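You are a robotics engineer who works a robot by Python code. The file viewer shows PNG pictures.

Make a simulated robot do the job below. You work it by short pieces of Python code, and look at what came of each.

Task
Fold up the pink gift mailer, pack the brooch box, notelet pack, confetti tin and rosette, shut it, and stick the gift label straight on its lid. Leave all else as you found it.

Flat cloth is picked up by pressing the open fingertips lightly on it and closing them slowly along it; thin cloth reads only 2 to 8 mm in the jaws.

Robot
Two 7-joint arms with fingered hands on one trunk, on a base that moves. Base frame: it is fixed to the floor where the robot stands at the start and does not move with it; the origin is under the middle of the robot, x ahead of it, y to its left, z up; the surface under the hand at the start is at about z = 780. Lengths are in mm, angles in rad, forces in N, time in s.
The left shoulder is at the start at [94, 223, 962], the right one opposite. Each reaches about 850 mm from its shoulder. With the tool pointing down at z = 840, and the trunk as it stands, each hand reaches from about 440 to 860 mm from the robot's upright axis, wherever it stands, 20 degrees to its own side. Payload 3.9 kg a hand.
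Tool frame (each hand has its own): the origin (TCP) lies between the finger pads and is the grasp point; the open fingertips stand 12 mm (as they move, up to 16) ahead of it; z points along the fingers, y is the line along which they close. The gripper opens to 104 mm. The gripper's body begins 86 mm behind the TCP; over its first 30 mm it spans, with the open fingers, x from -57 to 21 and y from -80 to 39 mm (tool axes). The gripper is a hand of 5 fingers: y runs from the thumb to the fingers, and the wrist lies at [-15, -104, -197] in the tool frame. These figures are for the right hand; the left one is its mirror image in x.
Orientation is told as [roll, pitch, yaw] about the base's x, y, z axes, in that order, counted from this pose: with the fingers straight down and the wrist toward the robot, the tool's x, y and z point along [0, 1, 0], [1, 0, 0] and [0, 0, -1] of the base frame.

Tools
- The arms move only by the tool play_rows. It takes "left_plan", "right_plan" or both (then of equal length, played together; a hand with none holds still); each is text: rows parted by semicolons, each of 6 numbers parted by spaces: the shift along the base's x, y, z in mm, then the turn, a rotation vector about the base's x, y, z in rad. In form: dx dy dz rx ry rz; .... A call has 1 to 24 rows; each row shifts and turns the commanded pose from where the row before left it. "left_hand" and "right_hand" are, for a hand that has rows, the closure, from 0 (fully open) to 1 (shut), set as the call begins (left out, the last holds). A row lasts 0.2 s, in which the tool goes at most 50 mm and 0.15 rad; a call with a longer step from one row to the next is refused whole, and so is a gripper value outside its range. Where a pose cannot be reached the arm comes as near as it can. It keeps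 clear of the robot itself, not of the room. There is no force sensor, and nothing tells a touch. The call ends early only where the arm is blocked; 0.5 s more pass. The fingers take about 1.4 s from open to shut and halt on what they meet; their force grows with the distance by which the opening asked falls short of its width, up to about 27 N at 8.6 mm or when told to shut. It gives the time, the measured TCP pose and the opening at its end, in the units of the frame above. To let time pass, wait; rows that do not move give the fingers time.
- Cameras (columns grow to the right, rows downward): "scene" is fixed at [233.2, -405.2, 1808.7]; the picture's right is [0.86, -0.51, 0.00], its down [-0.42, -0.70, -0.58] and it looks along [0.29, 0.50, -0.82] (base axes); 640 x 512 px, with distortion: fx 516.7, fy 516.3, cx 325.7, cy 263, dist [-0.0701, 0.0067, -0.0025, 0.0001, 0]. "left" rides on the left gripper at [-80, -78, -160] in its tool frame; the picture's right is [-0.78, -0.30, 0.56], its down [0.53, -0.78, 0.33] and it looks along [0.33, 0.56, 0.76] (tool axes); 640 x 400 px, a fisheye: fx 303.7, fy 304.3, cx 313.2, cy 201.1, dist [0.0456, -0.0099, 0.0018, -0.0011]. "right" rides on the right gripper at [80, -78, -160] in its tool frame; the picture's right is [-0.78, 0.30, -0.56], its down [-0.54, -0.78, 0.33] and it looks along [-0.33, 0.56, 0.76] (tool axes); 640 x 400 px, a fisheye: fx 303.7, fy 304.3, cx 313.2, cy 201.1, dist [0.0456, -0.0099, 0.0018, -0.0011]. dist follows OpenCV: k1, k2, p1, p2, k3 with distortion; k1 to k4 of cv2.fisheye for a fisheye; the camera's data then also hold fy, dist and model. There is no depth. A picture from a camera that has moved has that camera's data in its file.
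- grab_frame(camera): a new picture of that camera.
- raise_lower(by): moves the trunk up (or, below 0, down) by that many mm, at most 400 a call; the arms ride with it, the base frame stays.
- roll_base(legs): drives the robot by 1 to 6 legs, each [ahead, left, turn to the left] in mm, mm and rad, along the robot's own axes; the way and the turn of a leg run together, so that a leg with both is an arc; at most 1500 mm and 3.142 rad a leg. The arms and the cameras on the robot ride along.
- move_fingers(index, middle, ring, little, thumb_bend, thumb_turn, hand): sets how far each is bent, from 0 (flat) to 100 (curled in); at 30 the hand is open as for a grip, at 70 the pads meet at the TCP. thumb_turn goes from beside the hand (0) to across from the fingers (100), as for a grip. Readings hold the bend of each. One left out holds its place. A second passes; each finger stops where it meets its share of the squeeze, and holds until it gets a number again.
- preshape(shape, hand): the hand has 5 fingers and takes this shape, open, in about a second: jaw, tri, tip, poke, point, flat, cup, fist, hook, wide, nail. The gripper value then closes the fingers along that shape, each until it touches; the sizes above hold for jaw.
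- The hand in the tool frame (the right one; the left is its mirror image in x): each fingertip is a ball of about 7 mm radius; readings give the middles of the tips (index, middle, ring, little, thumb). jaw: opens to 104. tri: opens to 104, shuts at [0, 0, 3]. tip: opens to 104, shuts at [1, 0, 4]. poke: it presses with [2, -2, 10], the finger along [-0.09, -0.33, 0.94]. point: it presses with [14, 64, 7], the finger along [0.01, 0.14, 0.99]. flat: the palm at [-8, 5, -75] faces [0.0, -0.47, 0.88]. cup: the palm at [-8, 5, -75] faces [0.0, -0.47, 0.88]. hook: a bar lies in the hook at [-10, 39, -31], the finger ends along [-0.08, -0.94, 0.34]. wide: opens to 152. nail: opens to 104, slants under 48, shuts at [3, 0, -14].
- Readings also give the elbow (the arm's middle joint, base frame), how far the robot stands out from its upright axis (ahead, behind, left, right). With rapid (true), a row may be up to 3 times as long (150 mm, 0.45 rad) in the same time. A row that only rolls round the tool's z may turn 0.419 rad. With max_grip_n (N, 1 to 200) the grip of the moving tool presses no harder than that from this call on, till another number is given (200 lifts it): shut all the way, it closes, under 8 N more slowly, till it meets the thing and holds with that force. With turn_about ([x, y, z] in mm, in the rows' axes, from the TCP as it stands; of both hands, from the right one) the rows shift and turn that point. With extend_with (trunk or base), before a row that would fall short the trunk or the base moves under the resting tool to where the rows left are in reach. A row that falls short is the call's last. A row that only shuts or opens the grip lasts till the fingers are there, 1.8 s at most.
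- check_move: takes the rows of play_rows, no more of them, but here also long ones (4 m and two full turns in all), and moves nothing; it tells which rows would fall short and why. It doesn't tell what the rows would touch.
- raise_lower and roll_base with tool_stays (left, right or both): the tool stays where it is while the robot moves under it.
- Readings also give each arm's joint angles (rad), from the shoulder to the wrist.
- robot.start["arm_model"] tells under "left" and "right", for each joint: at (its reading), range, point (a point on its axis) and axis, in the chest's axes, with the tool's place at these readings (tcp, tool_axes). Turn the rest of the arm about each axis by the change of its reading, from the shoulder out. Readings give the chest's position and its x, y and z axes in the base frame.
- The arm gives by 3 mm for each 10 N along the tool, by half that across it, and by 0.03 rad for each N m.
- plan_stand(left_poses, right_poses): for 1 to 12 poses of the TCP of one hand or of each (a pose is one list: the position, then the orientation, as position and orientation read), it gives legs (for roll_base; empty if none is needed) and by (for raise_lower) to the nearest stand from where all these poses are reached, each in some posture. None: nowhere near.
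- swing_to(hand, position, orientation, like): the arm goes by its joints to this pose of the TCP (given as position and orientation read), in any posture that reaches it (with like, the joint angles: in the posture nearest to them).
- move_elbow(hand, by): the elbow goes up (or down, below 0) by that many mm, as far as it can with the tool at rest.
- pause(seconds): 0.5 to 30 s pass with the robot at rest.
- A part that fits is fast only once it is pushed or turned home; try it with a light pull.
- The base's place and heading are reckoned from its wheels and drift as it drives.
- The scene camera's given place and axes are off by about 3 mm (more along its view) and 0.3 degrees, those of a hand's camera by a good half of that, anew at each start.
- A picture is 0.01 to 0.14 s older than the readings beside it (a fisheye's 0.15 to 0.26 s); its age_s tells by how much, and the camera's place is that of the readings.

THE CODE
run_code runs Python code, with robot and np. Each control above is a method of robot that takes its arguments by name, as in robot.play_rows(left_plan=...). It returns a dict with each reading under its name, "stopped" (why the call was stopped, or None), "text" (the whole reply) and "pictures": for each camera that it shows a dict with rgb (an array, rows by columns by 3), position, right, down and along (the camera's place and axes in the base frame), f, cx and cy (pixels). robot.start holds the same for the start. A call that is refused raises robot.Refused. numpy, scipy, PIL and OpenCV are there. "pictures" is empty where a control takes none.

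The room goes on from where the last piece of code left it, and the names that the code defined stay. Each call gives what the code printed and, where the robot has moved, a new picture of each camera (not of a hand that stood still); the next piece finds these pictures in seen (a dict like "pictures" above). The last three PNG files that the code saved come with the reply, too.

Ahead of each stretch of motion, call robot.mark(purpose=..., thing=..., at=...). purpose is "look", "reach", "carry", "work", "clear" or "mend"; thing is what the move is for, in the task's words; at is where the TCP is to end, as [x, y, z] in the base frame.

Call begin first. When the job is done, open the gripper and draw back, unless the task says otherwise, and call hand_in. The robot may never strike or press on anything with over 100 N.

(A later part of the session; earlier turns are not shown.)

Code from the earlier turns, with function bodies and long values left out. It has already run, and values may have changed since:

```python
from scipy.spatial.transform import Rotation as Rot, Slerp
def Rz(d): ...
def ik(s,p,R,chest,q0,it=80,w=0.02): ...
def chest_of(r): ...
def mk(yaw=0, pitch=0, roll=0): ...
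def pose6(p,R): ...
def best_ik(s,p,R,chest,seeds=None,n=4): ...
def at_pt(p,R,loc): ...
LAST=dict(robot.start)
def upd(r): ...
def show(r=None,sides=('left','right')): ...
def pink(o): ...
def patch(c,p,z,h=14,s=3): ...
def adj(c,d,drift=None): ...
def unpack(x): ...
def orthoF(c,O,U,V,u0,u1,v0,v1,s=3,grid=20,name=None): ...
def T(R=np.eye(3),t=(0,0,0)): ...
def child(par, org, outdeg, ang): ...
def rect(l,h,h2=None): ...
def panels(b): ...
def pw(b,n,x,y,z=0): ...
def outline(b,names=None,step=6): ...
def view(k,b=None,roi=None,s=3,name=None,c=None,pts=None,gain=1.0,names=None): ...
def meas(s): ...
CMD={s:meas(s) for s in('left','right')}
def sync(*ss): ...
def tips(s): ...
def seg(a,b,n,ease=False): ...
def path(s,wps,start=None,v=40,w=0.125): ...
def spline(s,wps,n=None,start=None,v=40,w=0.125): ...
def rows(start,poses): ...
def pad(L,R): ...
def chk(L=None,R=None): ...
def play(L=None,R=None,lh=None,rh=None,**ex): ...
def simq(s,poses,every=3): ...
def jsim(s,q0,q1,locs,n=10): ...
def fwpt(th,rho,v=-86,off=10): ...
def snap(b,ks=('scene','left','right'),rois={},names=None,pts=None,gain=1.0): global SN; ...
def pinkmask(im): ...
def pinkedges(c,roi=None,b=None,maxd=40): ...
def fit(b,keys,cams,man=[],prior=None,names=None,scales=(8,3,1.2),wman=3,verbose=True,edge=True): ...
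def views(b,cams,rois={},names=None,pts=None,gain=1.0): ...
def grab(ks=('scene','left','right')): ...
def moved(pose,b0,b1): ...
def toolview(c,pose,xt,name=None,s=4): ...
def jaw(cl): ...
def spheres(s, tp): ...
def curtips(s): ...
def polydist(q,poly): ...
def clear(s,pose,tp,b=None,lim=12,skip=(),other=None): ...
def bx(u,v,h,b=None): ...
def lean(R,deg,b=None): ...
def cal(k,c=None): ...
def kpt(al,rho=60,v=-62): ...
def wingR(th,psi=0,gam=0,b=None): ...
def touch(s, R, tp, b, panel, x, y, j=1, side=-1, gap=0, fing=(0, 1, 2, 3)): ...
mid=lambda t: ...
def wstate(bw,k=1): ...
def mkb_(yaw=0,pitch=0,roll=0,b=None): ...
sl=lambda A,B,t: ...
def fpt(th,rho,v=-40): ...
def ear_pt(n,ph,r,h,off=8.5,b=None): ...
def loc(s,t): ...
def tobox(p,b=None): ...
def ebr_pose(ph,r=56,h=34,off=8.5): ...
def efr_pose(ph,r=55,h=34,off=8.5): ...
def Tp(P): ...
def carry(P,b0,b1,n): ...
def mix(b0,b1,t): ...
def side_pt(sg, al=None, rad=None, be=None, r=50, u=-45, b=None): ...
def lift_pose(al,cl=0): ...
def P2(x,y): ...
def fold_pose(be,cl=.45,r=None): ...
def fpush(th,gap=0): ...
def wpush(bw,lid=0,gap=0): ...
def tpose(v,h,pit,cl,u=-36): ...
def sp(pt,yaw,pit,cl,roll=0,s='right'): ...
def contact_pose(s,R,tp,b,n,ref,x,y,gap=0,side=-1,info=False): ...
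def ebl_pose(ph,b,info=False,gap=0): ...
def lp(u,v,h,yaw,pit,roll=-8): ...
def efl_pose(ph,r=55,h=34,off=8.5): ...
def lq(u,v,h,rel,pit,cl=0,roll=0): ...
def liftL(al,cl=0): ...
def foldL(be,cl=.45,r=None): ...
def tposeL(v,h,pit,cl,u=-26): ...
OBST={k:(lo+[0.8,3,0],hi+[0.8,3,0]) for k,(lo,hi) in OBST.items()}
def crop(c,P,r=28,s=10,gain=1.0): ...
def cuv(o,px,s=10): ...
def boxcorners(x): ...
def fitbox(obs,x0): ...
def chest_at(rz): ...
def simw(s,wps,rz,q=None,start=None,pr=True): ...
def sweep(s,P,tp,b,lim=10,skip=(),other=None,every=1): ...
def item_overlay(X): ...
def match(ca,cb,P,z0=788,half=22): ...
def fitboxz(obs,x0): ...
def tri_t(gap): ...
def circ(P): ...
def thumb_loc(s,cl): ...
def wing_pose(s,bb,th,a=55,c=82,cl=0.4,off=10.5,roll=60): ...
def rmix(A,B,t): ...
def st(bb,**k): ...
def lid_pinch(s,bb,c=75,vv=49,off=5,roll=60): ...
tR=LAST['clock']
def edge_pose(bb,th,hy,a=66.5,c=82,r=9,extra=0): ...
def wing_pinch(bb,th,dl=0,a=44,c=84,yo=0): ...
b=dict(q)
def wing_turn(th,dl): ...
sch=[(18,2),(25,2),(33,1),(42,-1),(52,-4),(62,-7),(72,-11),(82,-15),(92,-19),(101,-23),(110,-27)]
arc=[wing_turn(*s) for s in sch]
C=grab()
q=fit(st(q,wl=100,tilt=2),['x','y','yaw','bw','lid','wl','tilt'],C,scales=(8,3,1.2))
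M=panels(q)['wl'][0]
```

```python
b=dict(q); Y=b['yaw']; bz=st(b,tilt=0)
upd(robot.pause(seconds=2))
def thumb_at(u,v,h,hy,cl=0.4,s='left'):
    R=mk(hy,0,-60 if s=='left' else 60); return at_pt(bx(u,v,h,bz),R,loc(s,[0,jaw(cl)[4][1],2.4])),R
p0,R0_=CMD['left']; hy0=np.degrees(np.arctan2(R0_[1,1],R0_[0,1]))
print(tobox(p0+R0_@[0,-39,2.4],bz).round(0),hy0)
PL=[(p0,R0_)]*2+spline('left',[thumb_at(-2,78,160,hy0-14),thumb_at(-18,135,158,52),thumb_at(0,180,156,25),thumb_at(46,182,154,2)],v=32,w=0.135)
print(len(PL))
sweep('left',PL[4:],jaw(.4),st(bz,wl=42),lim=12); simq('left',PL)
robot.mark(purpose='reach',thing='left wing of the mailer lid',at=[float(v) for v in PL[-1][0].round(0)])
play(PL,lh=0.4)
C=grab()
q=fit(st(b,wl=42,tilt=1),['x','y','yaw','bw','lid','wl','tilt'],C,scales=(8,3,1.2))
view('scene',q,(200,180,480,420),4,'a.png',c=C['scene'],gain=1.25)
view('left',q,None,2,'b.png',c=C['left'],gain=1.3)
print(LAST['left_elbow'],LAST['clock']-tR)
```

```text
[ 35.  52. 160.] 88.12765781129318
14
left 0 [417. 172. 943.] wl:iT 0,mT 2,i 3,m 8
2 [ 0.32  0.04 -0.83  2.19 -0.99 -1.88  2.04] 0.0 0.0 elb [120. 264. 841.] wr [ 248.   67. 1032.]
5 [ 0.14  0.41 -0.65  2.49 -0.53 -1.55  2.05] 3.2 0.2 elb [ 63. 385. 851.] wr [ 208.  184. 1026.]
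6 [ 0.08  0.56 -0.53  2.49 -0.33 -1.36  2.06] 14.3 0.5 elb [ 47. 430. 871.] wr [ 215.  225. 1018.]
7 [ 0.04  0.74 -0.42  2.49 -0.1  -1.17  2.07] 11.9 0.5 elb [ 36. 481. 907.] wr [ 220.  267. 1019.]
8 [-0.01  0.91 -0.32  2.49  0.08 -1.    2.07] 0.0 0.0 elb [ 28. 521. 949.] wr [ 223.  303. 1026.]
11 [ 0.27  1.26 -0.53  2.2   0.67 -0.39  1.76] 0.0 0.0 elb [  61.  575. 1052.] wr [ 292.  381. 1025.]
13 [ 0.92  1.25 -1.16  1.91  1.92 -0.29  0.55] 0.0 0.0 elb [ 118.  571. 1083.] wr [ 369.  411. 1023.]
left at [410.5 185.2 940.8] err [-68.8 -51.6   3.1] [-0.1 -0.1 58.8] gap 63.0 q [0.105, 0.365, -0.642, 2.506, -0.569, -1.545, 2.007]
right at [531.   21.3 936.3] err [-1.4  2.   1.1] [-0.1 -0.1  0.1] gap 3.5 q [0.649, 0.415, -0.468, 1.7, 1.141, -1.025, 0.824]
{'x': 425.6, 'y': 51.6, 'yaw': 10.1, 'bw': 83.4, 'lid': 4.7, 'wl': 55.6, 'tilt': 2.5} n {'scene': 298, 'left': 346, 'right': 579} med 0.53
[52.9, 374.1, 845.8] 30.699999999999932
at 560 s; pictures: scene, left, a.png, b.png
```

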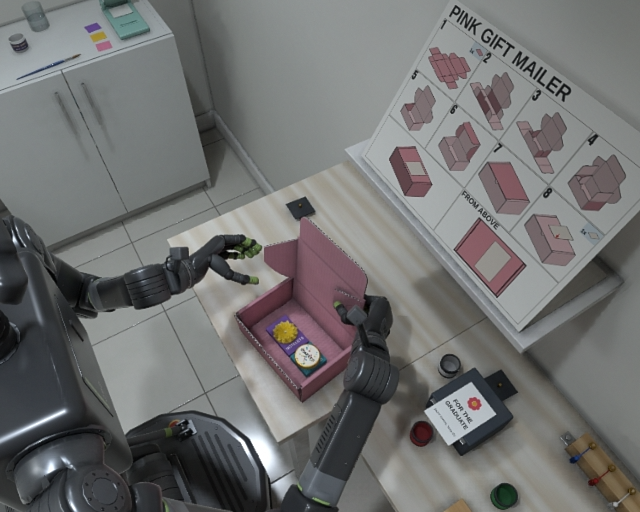

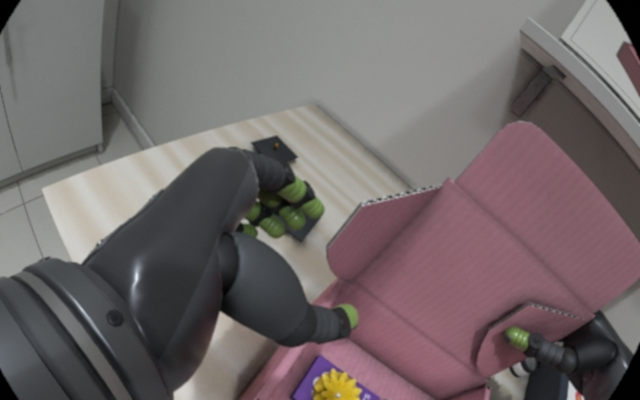

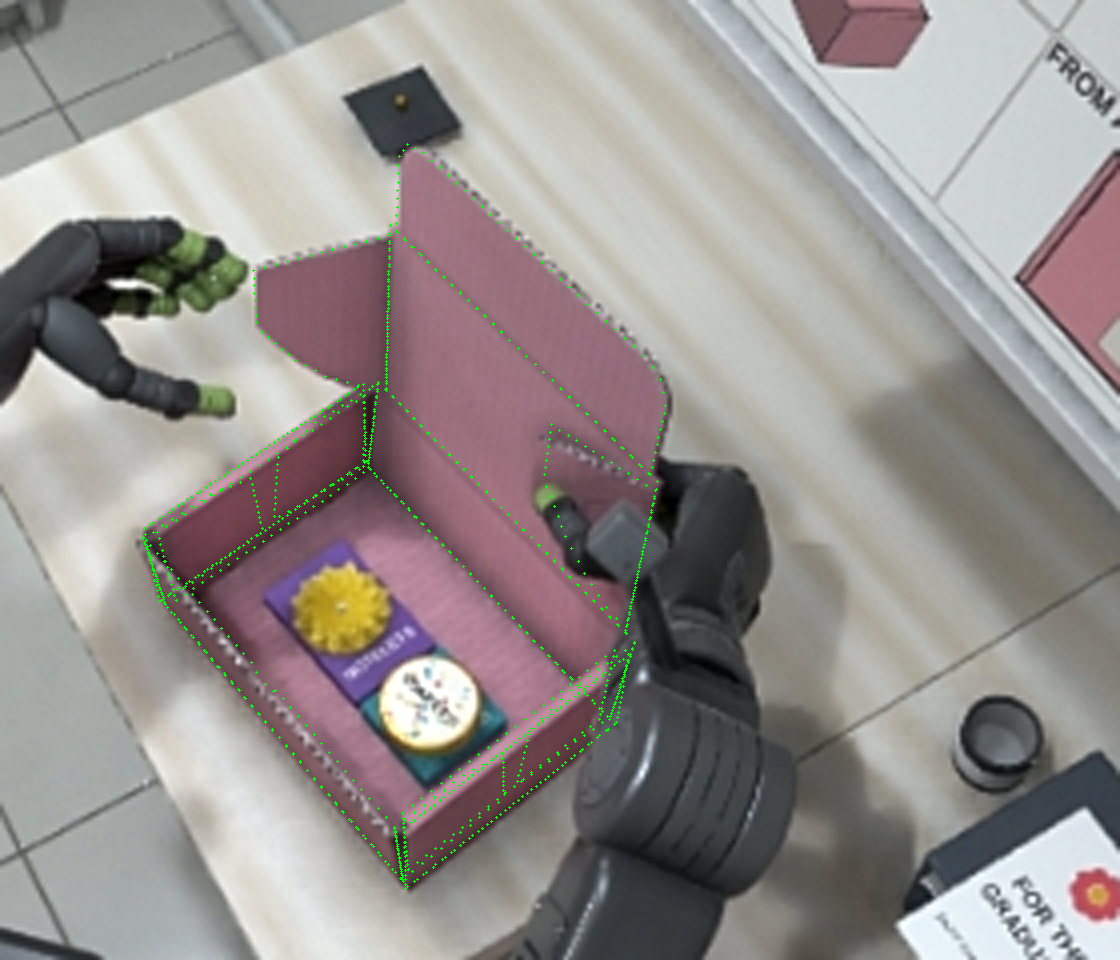

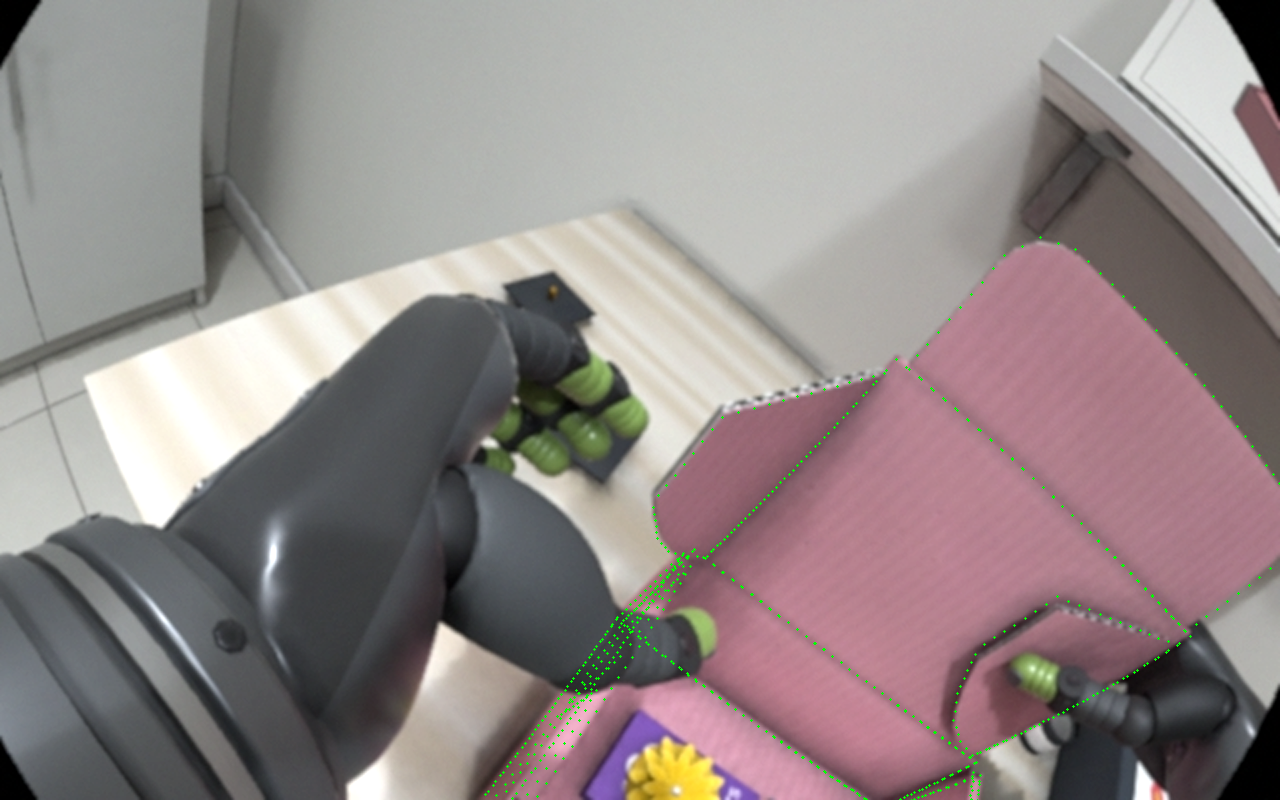

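```python
sync('left'); b=dict(q); Y=b['yaw']; bz=st(b,tilt=0)
p0,R0_=CMD['left']; print(tobox(p0+R0_@[0,-39,2.4],bz).round(0),tobox(pw(b,'wl',68.5,-80),bz).round(0))
def wpose(bb,th,hy,a=57,c=76,off=10):
    P=pw(st(bb,wl=th),'wl',a,-c,-off); R=mk(hy,0,-60); return at_pt(P,R,loc('left',[0,-39.4,2.4])),R
PL=spline('left',[thumb_at(2,140,157,42),thumb_at(20,165,156,20),wpose(b,55,2,off=20)],v=32,w=0.135)
arc=[wpose(b,th,hy,a=a) for th,hy,a in[(58,2,57),(67,2,56),(77,3,55),(87,4,54),(97,5,53),(107,6,53),(117,8,53),(127,9,53),(136,10,53)]]
sweep('left',PL,jaw(.4),b,lim=10); 
for p,th in zip(arc[::2],(58,77,97,117,136)): print(th,clear('left',p,jaw(.4),st(b,wl=th),lim=10))
simq('left',PL+arc,every=2); chk(PL+arc)
```

```text
[-15. 103. 157.] [ 34. 136. 161.]
left 7 [493. 209. 939.] wl:tT 10
58 wl:tT -1,t 5
77 wl:tT -1,t 7
97 wl:tT -1,t 8
117 wl:tT -1,t 8
136 wl:tT -1,t 7
0 [ 0.09  0.51 -0.51  2.49 -0.33 -1.38  2.01] 6.0 0.2 elb [ 50. 417. 863.] wr [ 218.  221. 1022.]
1 [ 0.07  0.67 -0.4   2.49 -0.09 -1.22  2.  ] 0.0 0.0 elb [ 45. 464. 892.] wr [ 225.  261. 1026.]
3 [ 0.07  0.95 -0.3   2.37  0.3  -0.84  1.92] 0.1 0.0 elb [ 44. 529. 958.] wr [ 258.  325. 1026.]
5 [ 0.3   1.17 -0.51  2.17  0.75 -0.48  1.64] 0.0 0.0 elb [  71.  564. 1024.] wr [ 306.  373. 1025.]
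7 [ 0.79  1.13 -0.96  1.9   1.58 -0.39  0.83] 0.0 0.0 elb [ 134.  556. 1047.] wr [ 382.  383. 1025.]
9 [ 0.8   1.11 -0.99  1.95  1.39 -0.38  1.02] 0.0 0.0 elb [ 138.  554. 1044.] wr [ 373.  363. 1026.]
11 [ 0.77  1.08 -0.96  2.01  1.12 -0.41  1.29] 0.0 0.0 elb [ 142.  547. 1033.] wr [ 365.  342. 1026.]
13 [ 0.73  1.01 -0.9   2.03  0.93 -0.49  1.45] 0.0 0.0 elb [ 149.  536. 1015.] wr [ 362.  320. 1026.]
15 [ 0.69  0.93 -0.85  2.04  0.76 -0.58  1.57] 0.0 0.0 elb [156. 520. 994.] wr [ 361.  299. 1026.]
16 [ 0.69  0.89 -0.84  2.04  0.72 -0.61  1.6 ] 0.0 0.0 elb [161. 513. 987.] wr [ 364.  291. 1025.]
left hand would fall short: row 1 (row 1: joint 4 at its end (1 is at the shoulder); short by 13.0 mm and 0.105 rad; another posture of the arm reaches the last pose; with extend_with the robot looks for a place from which the rows are in reach)
left fingertips at the last pose, as now bent (base frame): [[537.0, 135.0, 945.0], [536.0, 144.0, 930.0], [535.0, 155.0, 919.0], [533.0, 173.0, 912.0], [461.0, 126.0, 940.0]]
at 560 s; pictures: scene
```

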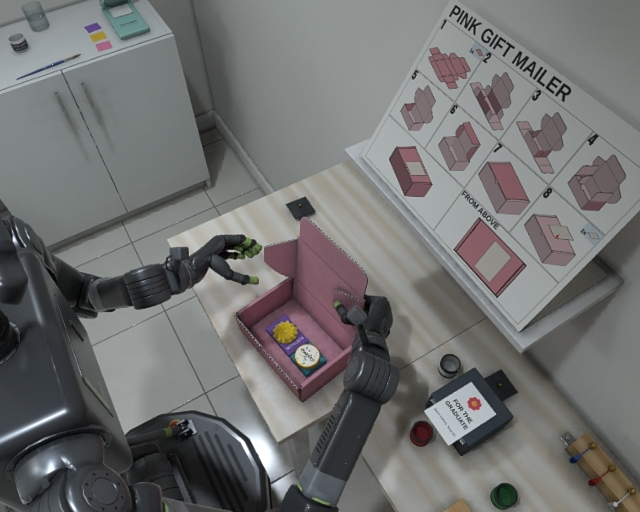

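```python
PL=spline('left',[thumb_at(-3,116,144,56),thumb_at(8,148,146,38),thumb_at(26,168,152,18),wpose(b,55,2,off=19)],v=32,w=0.135)
sweep('left',PL,jaw(.4),b,lim=10)
txt=robot.check_move(left_plan=rows(CMD['left'],PL+arc))['text']; print(txt[:300])
if txt.startswith('every row'):
    robot.mark(purpose='work',thing='left wing of the mailer lid',at=[float(v) for v in arc[5][0].round(0)])
    play(PL+arc[:6])
    C=grab()
    q=fit(st(b,wl=100),['x','y','yaw','bw','lid','wl','tilt'],C,scales=(8,3,1.2))
    view('scene',q,(200,180,480,420),4,'a.png',c=C['scene'],gain=1.25)
    view('left',q,None,2,'b.png',c=C['left'],gain=1.3)
    M=panels(q)['wl'][0]; print(((tips('left')[4]-M[:3,3])@M[:3,:3]).round(1),LAST['left_elbow'],LAST['clock']-tR)
```

```text
left 7 [493. 208. 939.] wl:tT 9
every row is in reach
left fingertips at the last pose, as now bent (base frame): [[537.0, 135.0, 945.0], [536.0, 144.0, 930.0], [535.0, 155.0, 918.0], [533.0, 173.0, 912.0], [461.0, 126.0, 940.0]]
left at [485.6 155.7 941.9] err [1.4 1.6 1.3] [ 0.1 -0.1 -0.3] gap 65.4 q [0.702, 1.0, -0.86, 2.035, 0.956, -0.508, 1.407]
right at [531.6  19.  937. ] err [-0.8 -0.3  1.8] [-0.2 -0.2  0. ] gap 1.3 q [0.648, 0.415, -0.468, 1.696, 1.143, -1.025, 0.822]
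{'x': 431.3, 'y': 54.4, 'yaw': 7.1, 'bw': 86.0, 'lid': 5.0, 'wl': 107.5, 'tilt': 3.2} n {'scene': 302, 'left': 507, 'right': 597} med 0.61
[ 55.5 -78.  -12. ] [147.8, 532.8, 1010.6] 34.799999999999955
at 564 s; pictures: scene, left, a.png, b.png
```

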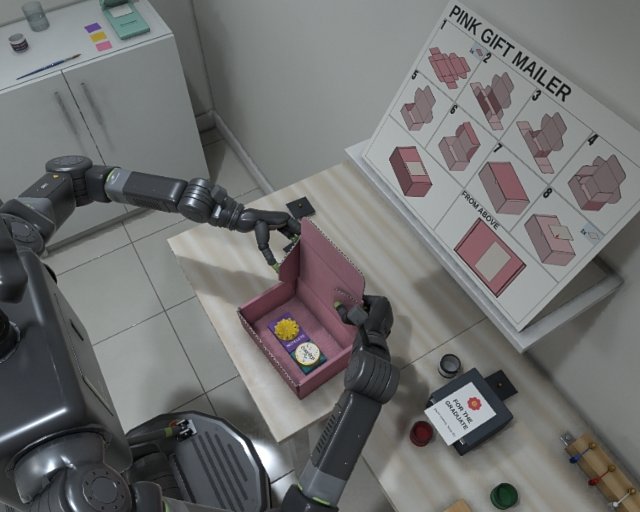

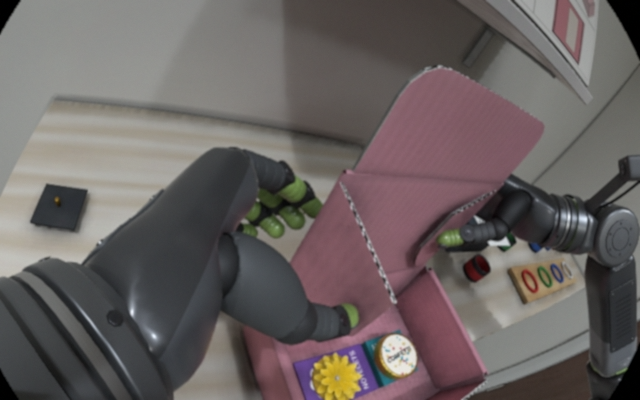

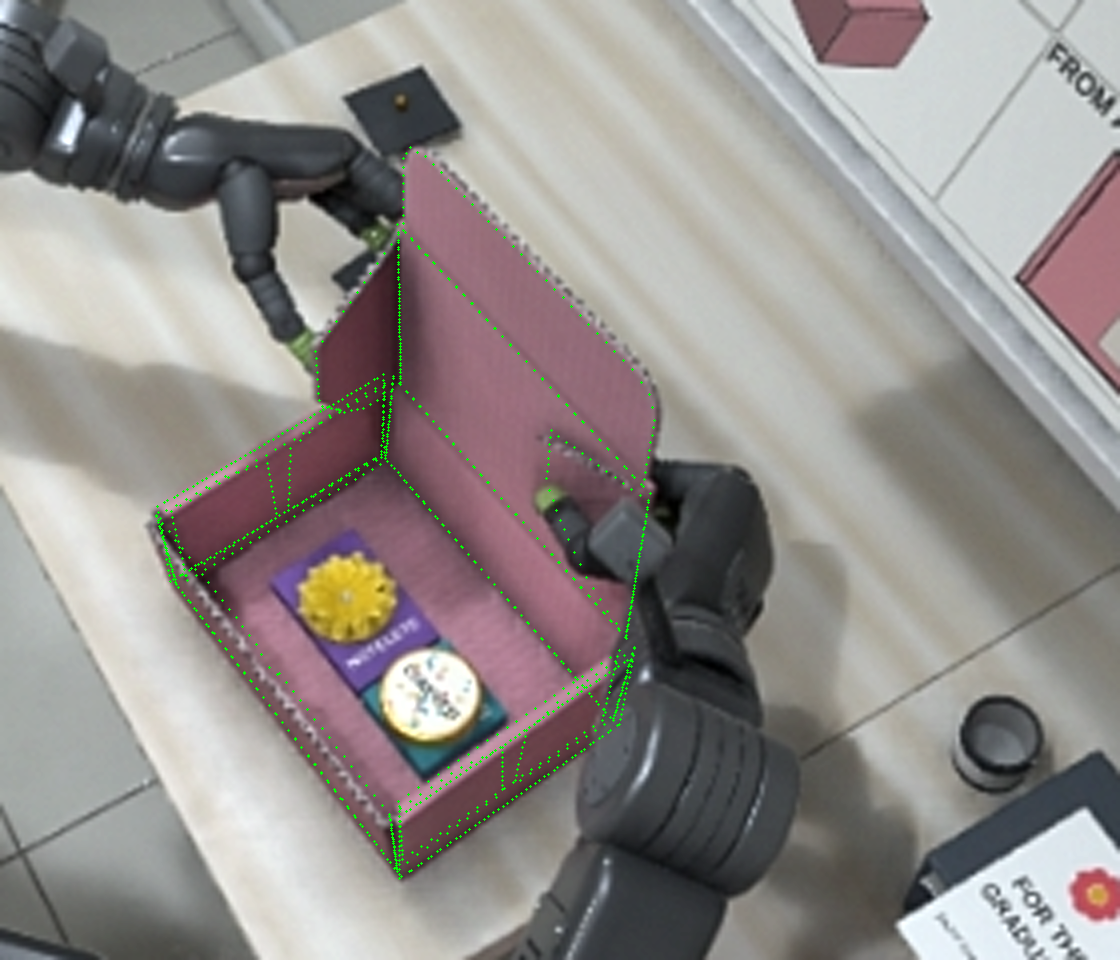

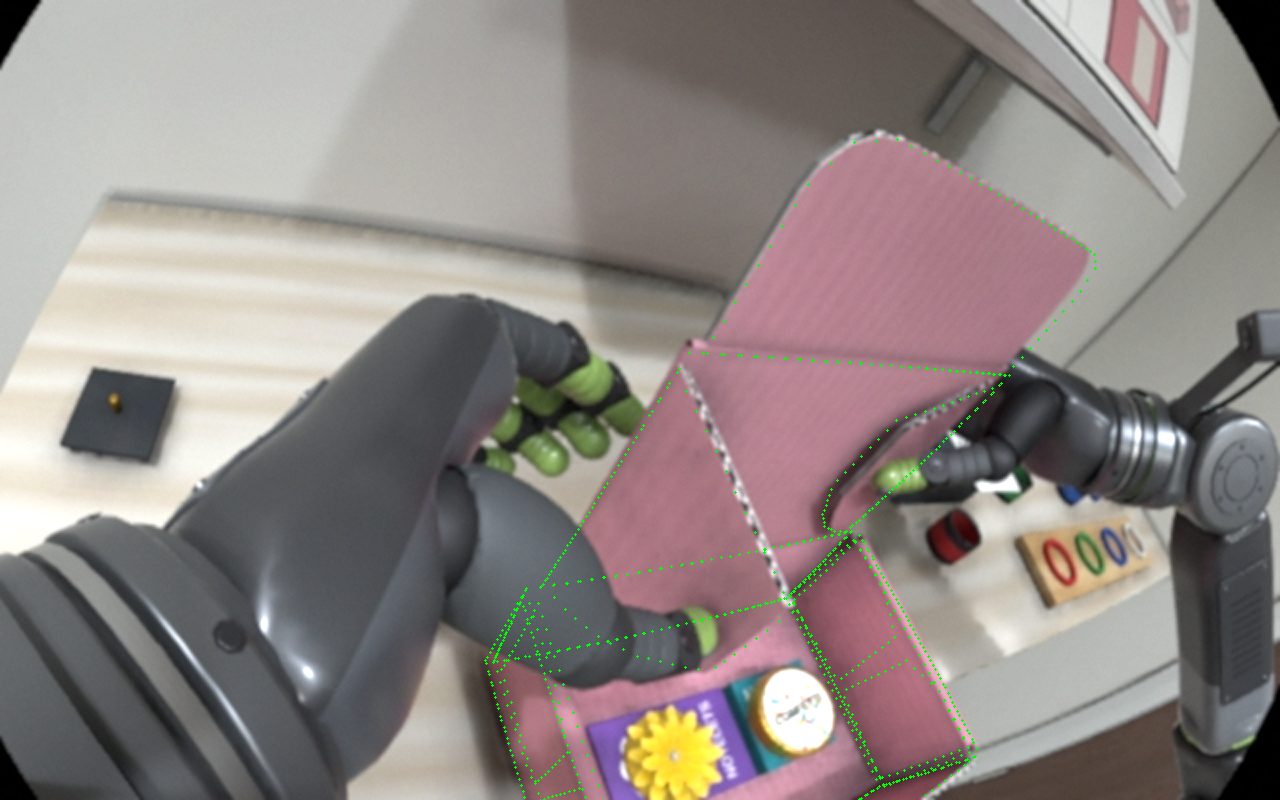

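```python
print(OBST)
C=grab()
views(q,C)
```

```text
{'table': (array([ 286.7, -107.1,  745. ]), array([848.7, 479.9, 780. ])), 'table2': (array([ 423.7, -900.1,  745. ]), array([ 848.7, -107.1,  780. ])), 'shelf': (array([ 635.7, -280.1, 1118. ]), array([ 858.7,  339.9, 1600. ])), 'wall': (array([ 848.7, -900.1,    0. ]), array([ 898.7,  899.9, 2000. ])), 'cap1': (array([518.7, 237.9, 780. ]), array([590.7, 304.9, 803. ])), 'cap2': (array([593.7, 359.9, 780. ]), array([658.7, 424.9, 803. ])), 'redjar': (array([ 520.7, -262.1,  780. ]), array([ 565.7, -214.1,  820. ])), 'whitejar': (array([ 653.7, -180.1,  780. ]), array([ 698.7, -133.1,  820. ])), 'disp': (array([ 553., -335.,  780.]), array([ 724., -200.,  864.]))}
at 564 s; pictures: a.png, b.png, c.png
```

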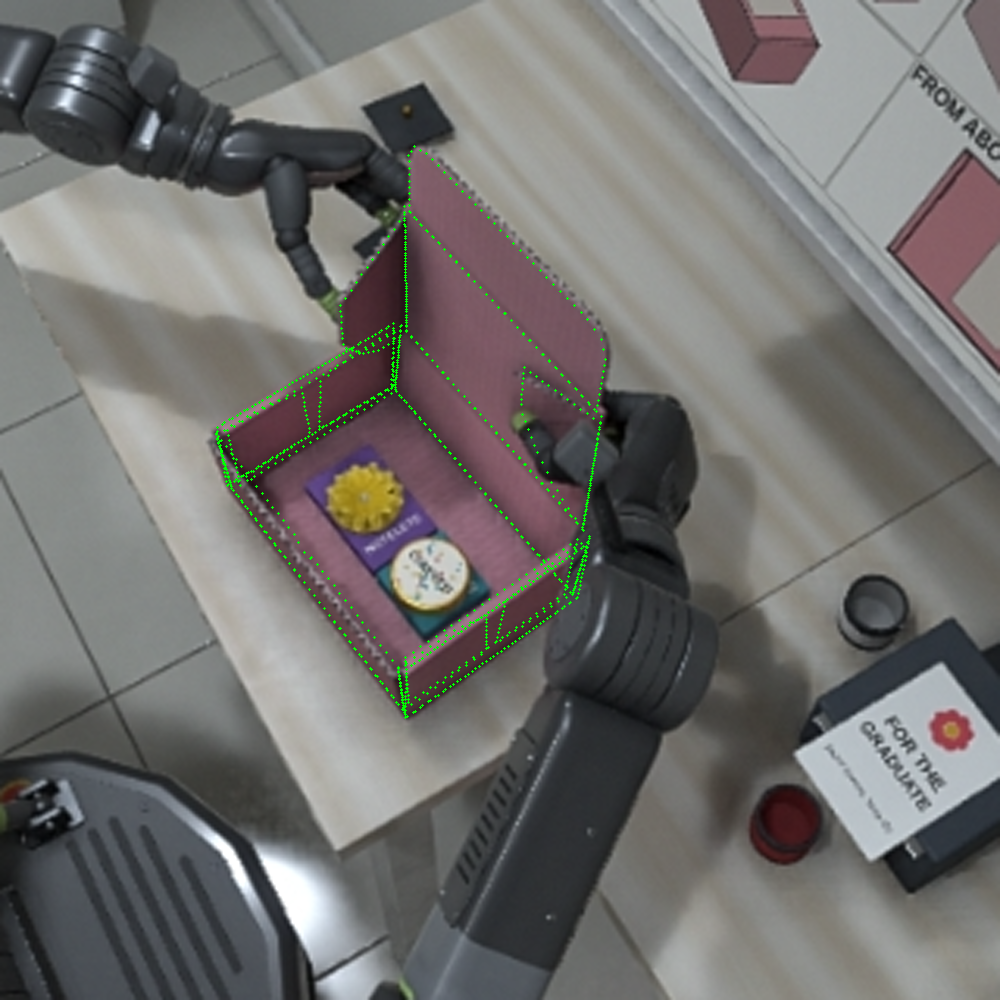

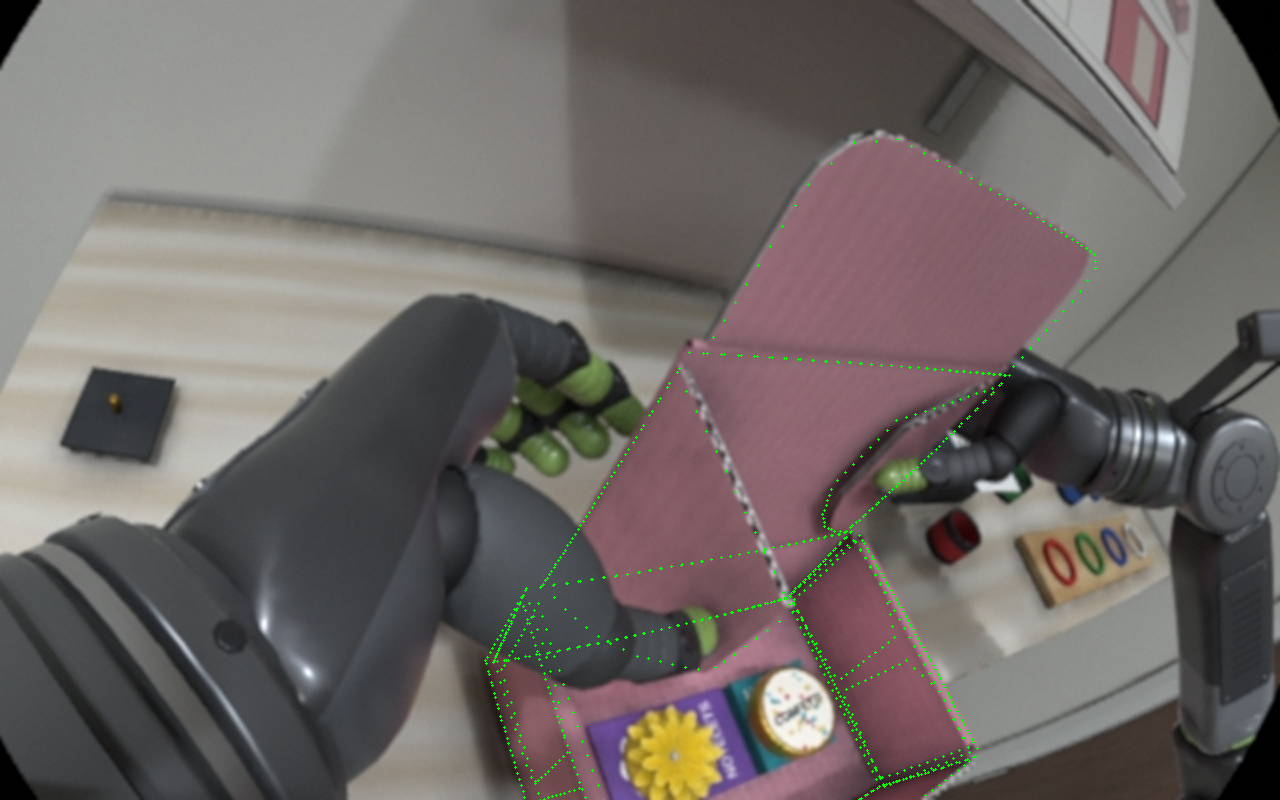

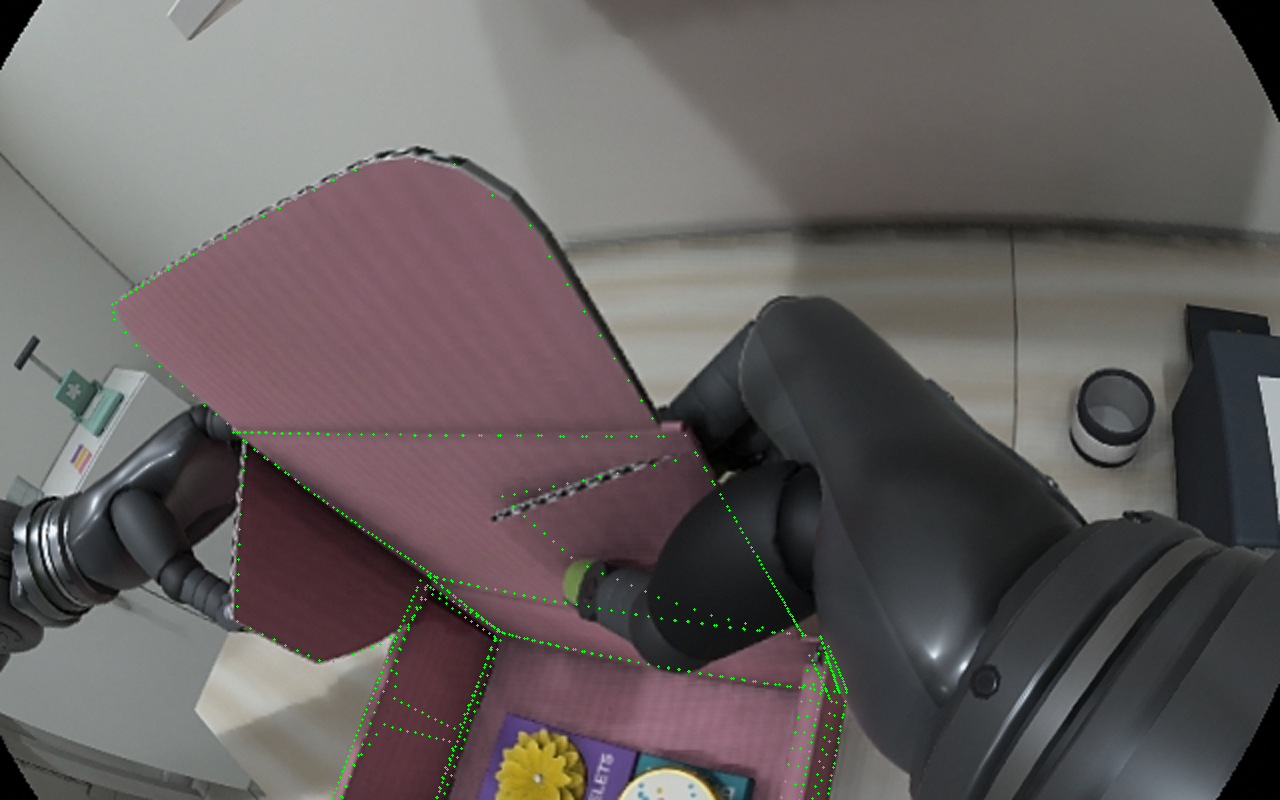

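```python
print(CMD['left'][0], meas('left')[0], LAST['left_finger_gap'], LAST['left_fingertips'])
for th in (107,117,127,136,145):
    P=wing_pose('left',q,th,55,78,0.4)
    print(th,P[0].round(1),clear('left',P,jaw(0.4),st(q,wl=th),lim=8))
print([a[0].round(1) for a in arc])
Pp=lid_pinch('left',q); print(Pp[0], tobox(Pp[0],q), clear('left',Pp,jaw(0.4),st(q,wl=140),lim=8))
print(np.degrees(Rot.from_matrix(Pp[1]@CMD['left'][1].T).as_rotvec()))
M=panels(q)['lid'][0]
for s in('left','right'):
    print(s,((tips(s)-M[:3,3])@M[:3,:3]).round(1))
```

```text
[484.247 154.071 940.611] [485.6 155.7 941.9] 65.4 [[-6.1, 38.2, 4.3], [11.0, 37.6, 3.9], [27.0, 39.0, -0.4], [42.3, 40.4, -11.9], [0.3, -38.8, 3.3]]
107 [486.8 155.4 941.8] wl:tT -1
117 [489.9 146.1 941.7] wl:tT 0
127 [494.5 137.5 941.6] wl:tT 0
136 [499.9 130.6 941.4] wl:tT -1,t 8
145 [506.3 124.6 941.2] wl:tT 0,t 7
[array([487.1, 197.1, 939.8]), array([483.9, 188.8, 940.2]), array([481.8, 180. , 940.4]), array([481.4, 171.2, 940.6]), array([482.5, 162.6, 940.6]), array([484.2, 154.1, 940.6]), array([487.4, 146.7, 940.5]), array([492.2, 139.3, 940.2]), array([497.6, 133.6, 939.9])]
[503.578 112.819 935.033] [ 78.951  49.    152.533] wl:tT -9,t -2
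[ 0.118 -1.024  1.132]
left [[ 86.   86.  -20.1]
 [ 71.4  95.  -20.3]
 [ 59.7 106.7 -22.4]
 [ 52.3 124.2 -24.6]
 [ 78.   92.1  56.5]]
right [[ 81.7 -42.4  -9. ]
 [ 66.9 -51.6  -7.5]
 [ 54.6 -61.2  -9.3]
 [ 48.  -78.6  -9.7]
 [ 77.5 -46.2  12. ]]
at 564 s; pictures: none, as the robot has not moved
```

```python
wp=[wing_pose('left',q,th,55,78,0.4) for th in (117,127,136)]
Pp=lid_pinch('left',q,c=76,vv=50,off=5)
L=[wp[0],wp[1],wp[2]]+seg(wp[2],Pp,2)
robot.mark(purpose='work',thing='left lid wing of the mailer',at=Pp[0].tolist())
r=play(L=L)
C=grab(); q1=fit(st(q,wl=140),['x','y','yaw','bw','lid','tilt','wl'],C); views(q1,C)
M=panels(q1)['lid'][0]
for s in('left','right'):
    print(s,((tips(s)-M[:3,3])@M[:3,:3]).round(1))
```

```text
left at [506.  116.1 939.4] err [2.5 2.3 3.4] [ 0.1  0.  -0.5] gap 61.6 q [0.723, 0.845, -0.866, 1.991, 0.787, -0.59, 1.497]
right at [531.7  19.4 937. ] err [-0.7  0.1  1.8] [-0.  -0.3  0. ] gap 3.5 q [0.651, 0.415, -0.468, 1.7, 1.143, -1.026, 0.824]
{'x': 430.7, 'y': 54.1, 'yaw': 7.1, 'bw': 85.1, 'lid': 4.1, 'tilt': 2.3, 'wl': 146.6} n {'scene': 273, 'left': 456, 'right': 553} med 0.66
left [[ 85.3  45.2 -34.9]
 [ 70.7  54.1 -35.4]
 [ 59.1  65.8 -37.7]
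 [ 51.7  83.4 -39.8]
 [ 77.2  49.6  41.8]]
right [[ 78.8 -43.7  -8.4]
 [ 66.7 -51.   -7.9]
 [ 53.6 -61.   -9.6]
 [ 48.1 -77.8 -10. ]
 [ 76.8 -46.2  11.6]]
at 566 s; pictures: scene, left, a.png, b.png, c.png
```

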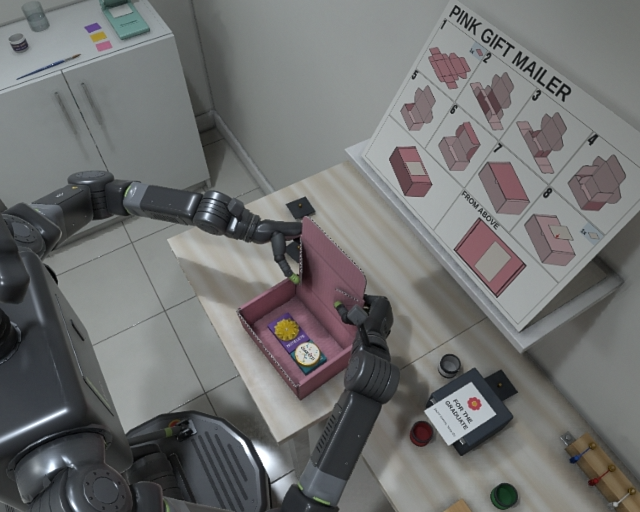

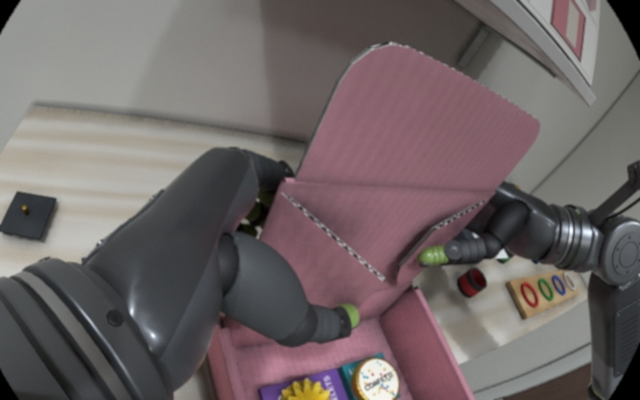

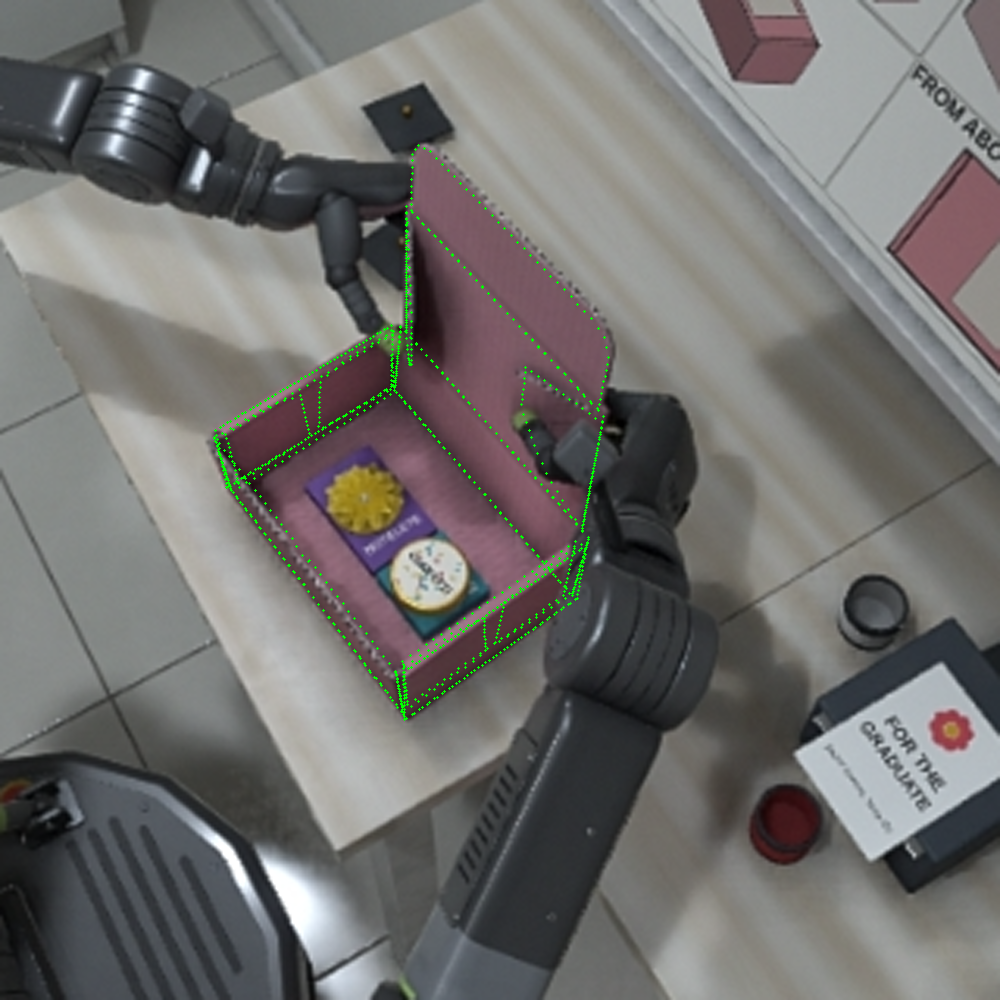

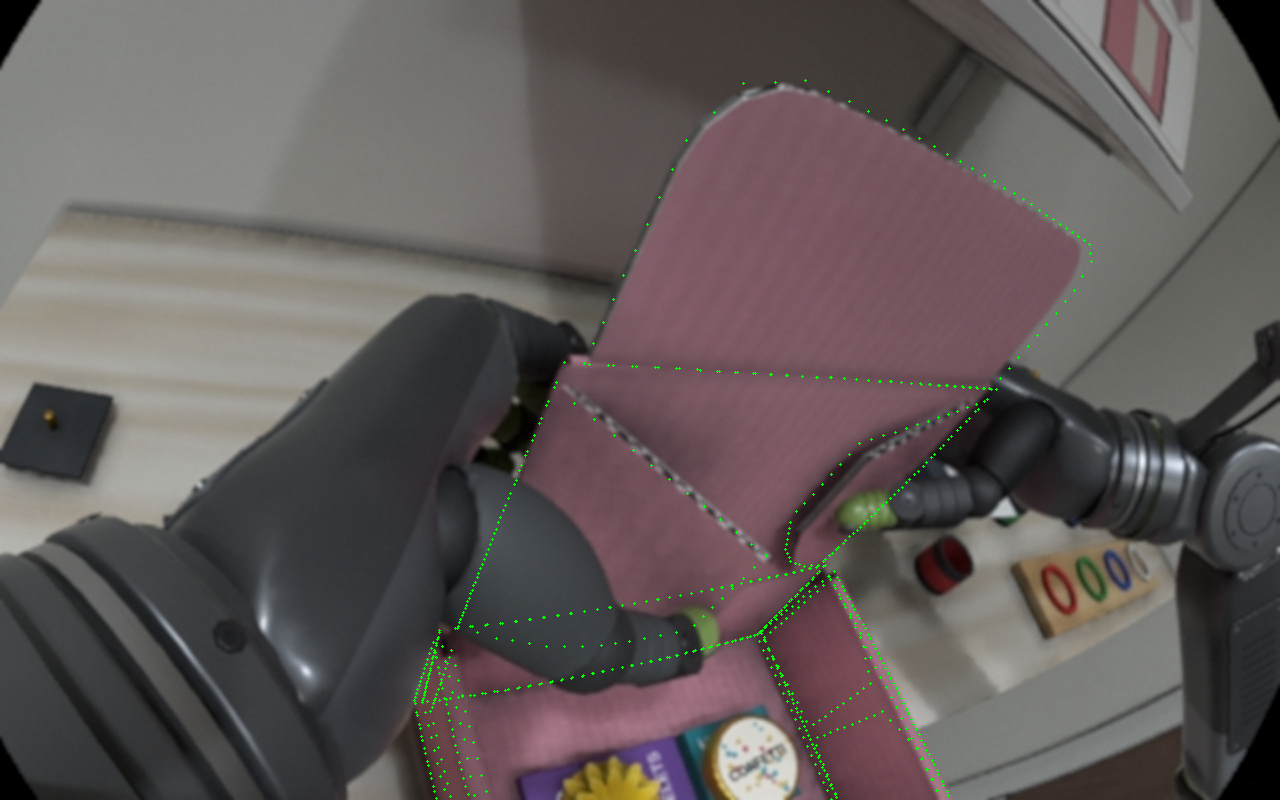

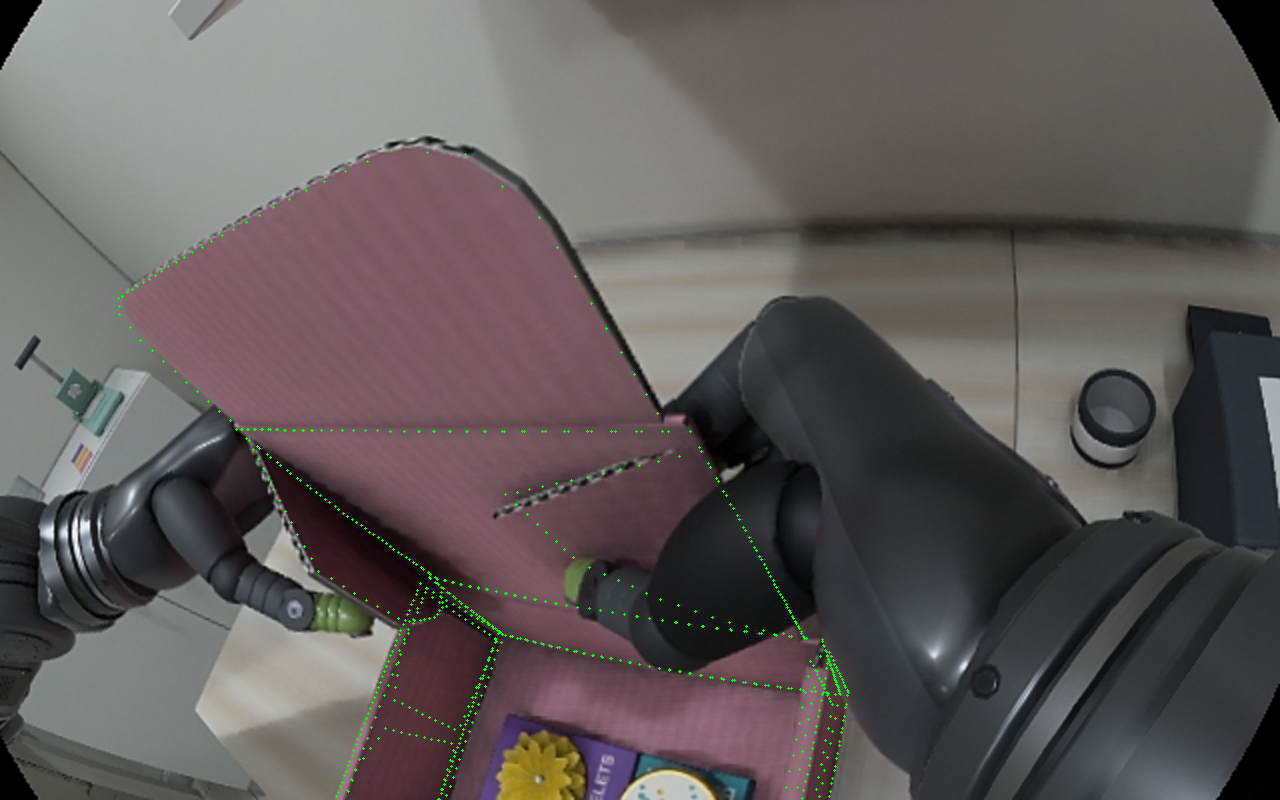

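```python
robot.mark(purpose='work',thing='left lid wing of the mailer',at=CMD['left'][0].tolist())
r=play(L=[CMD['left']],lh=1.0,max_grip_n=18)
tL=LAST.get('time',None); print(tL, tR)
C=grab(); q2=fit(st(q1,wl=172),['x','y','yaw','bw','lid','tilt','wl'],C); views(q2,C)
M=panels(q2)['lid'][0]
for s in('left','right'):
    print(s,((tips(s)-M[:3,3])@M[:3,:3]).round(1), LAST[s+'_fingertips'])
```

```text
left at [506.3 116.2 939.8] err [2.8 2.4 3.8] [-0.1  0.  -0.4] gap 26.8 q [0.723, 0.843, -0.864, 1.99, 0.785, -0.59, 1.499]
right at [531.7  19.1 935.9] err [-0.7 -0.2  0.7] [-0.  -0.1  0. ] gap 4.2 q [0.649, 0.415, -0.468, 1.7, 1.143, -1.028, 0.824]
None 529.2
{'x': 427.5, 'y': 51.7, 'yaw': 9.8, 'bw': 85.6, 'lid': 4.3, 'tilt': 2.9, 'wl': 175.8} n {'scene': 294, 'left': 476, 'right': 549} med 0.83
left [[ 84.2  42.4 -14.2]
 [ 68.8  51.1 -13.8]
 [ 58.   63.  -15. ]
 [ 49.4  81.6 -14. ]
 [ 75.4  49.4  36.1]] [[-6.3, 12.0, 4.5], [11.3, 10.1, 4.7], [26.6, 9.9, -0.2], [43.2, 7.2, -12.0], [0.4, -39.1, 3.5]]
right [[ 77.8 -46.7  -9.3]
 [ 67.4 -53.6  -8.8]
 [ 52.6 -63.8  -9.6]
 [ 47.  -80.6  -9.2]
 [ 75.8 -48.2  10.8]] [[2.4, -2.4, 2.2], [-10.1, -2.2, 1.4], [-28.0, -0.3, -0.1], [-41.2, 0.3, -11.9], [-1.2, -22.3, 1.3]]
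at 568 s; pictures: scene, left, a.png, b.png, c.png
```

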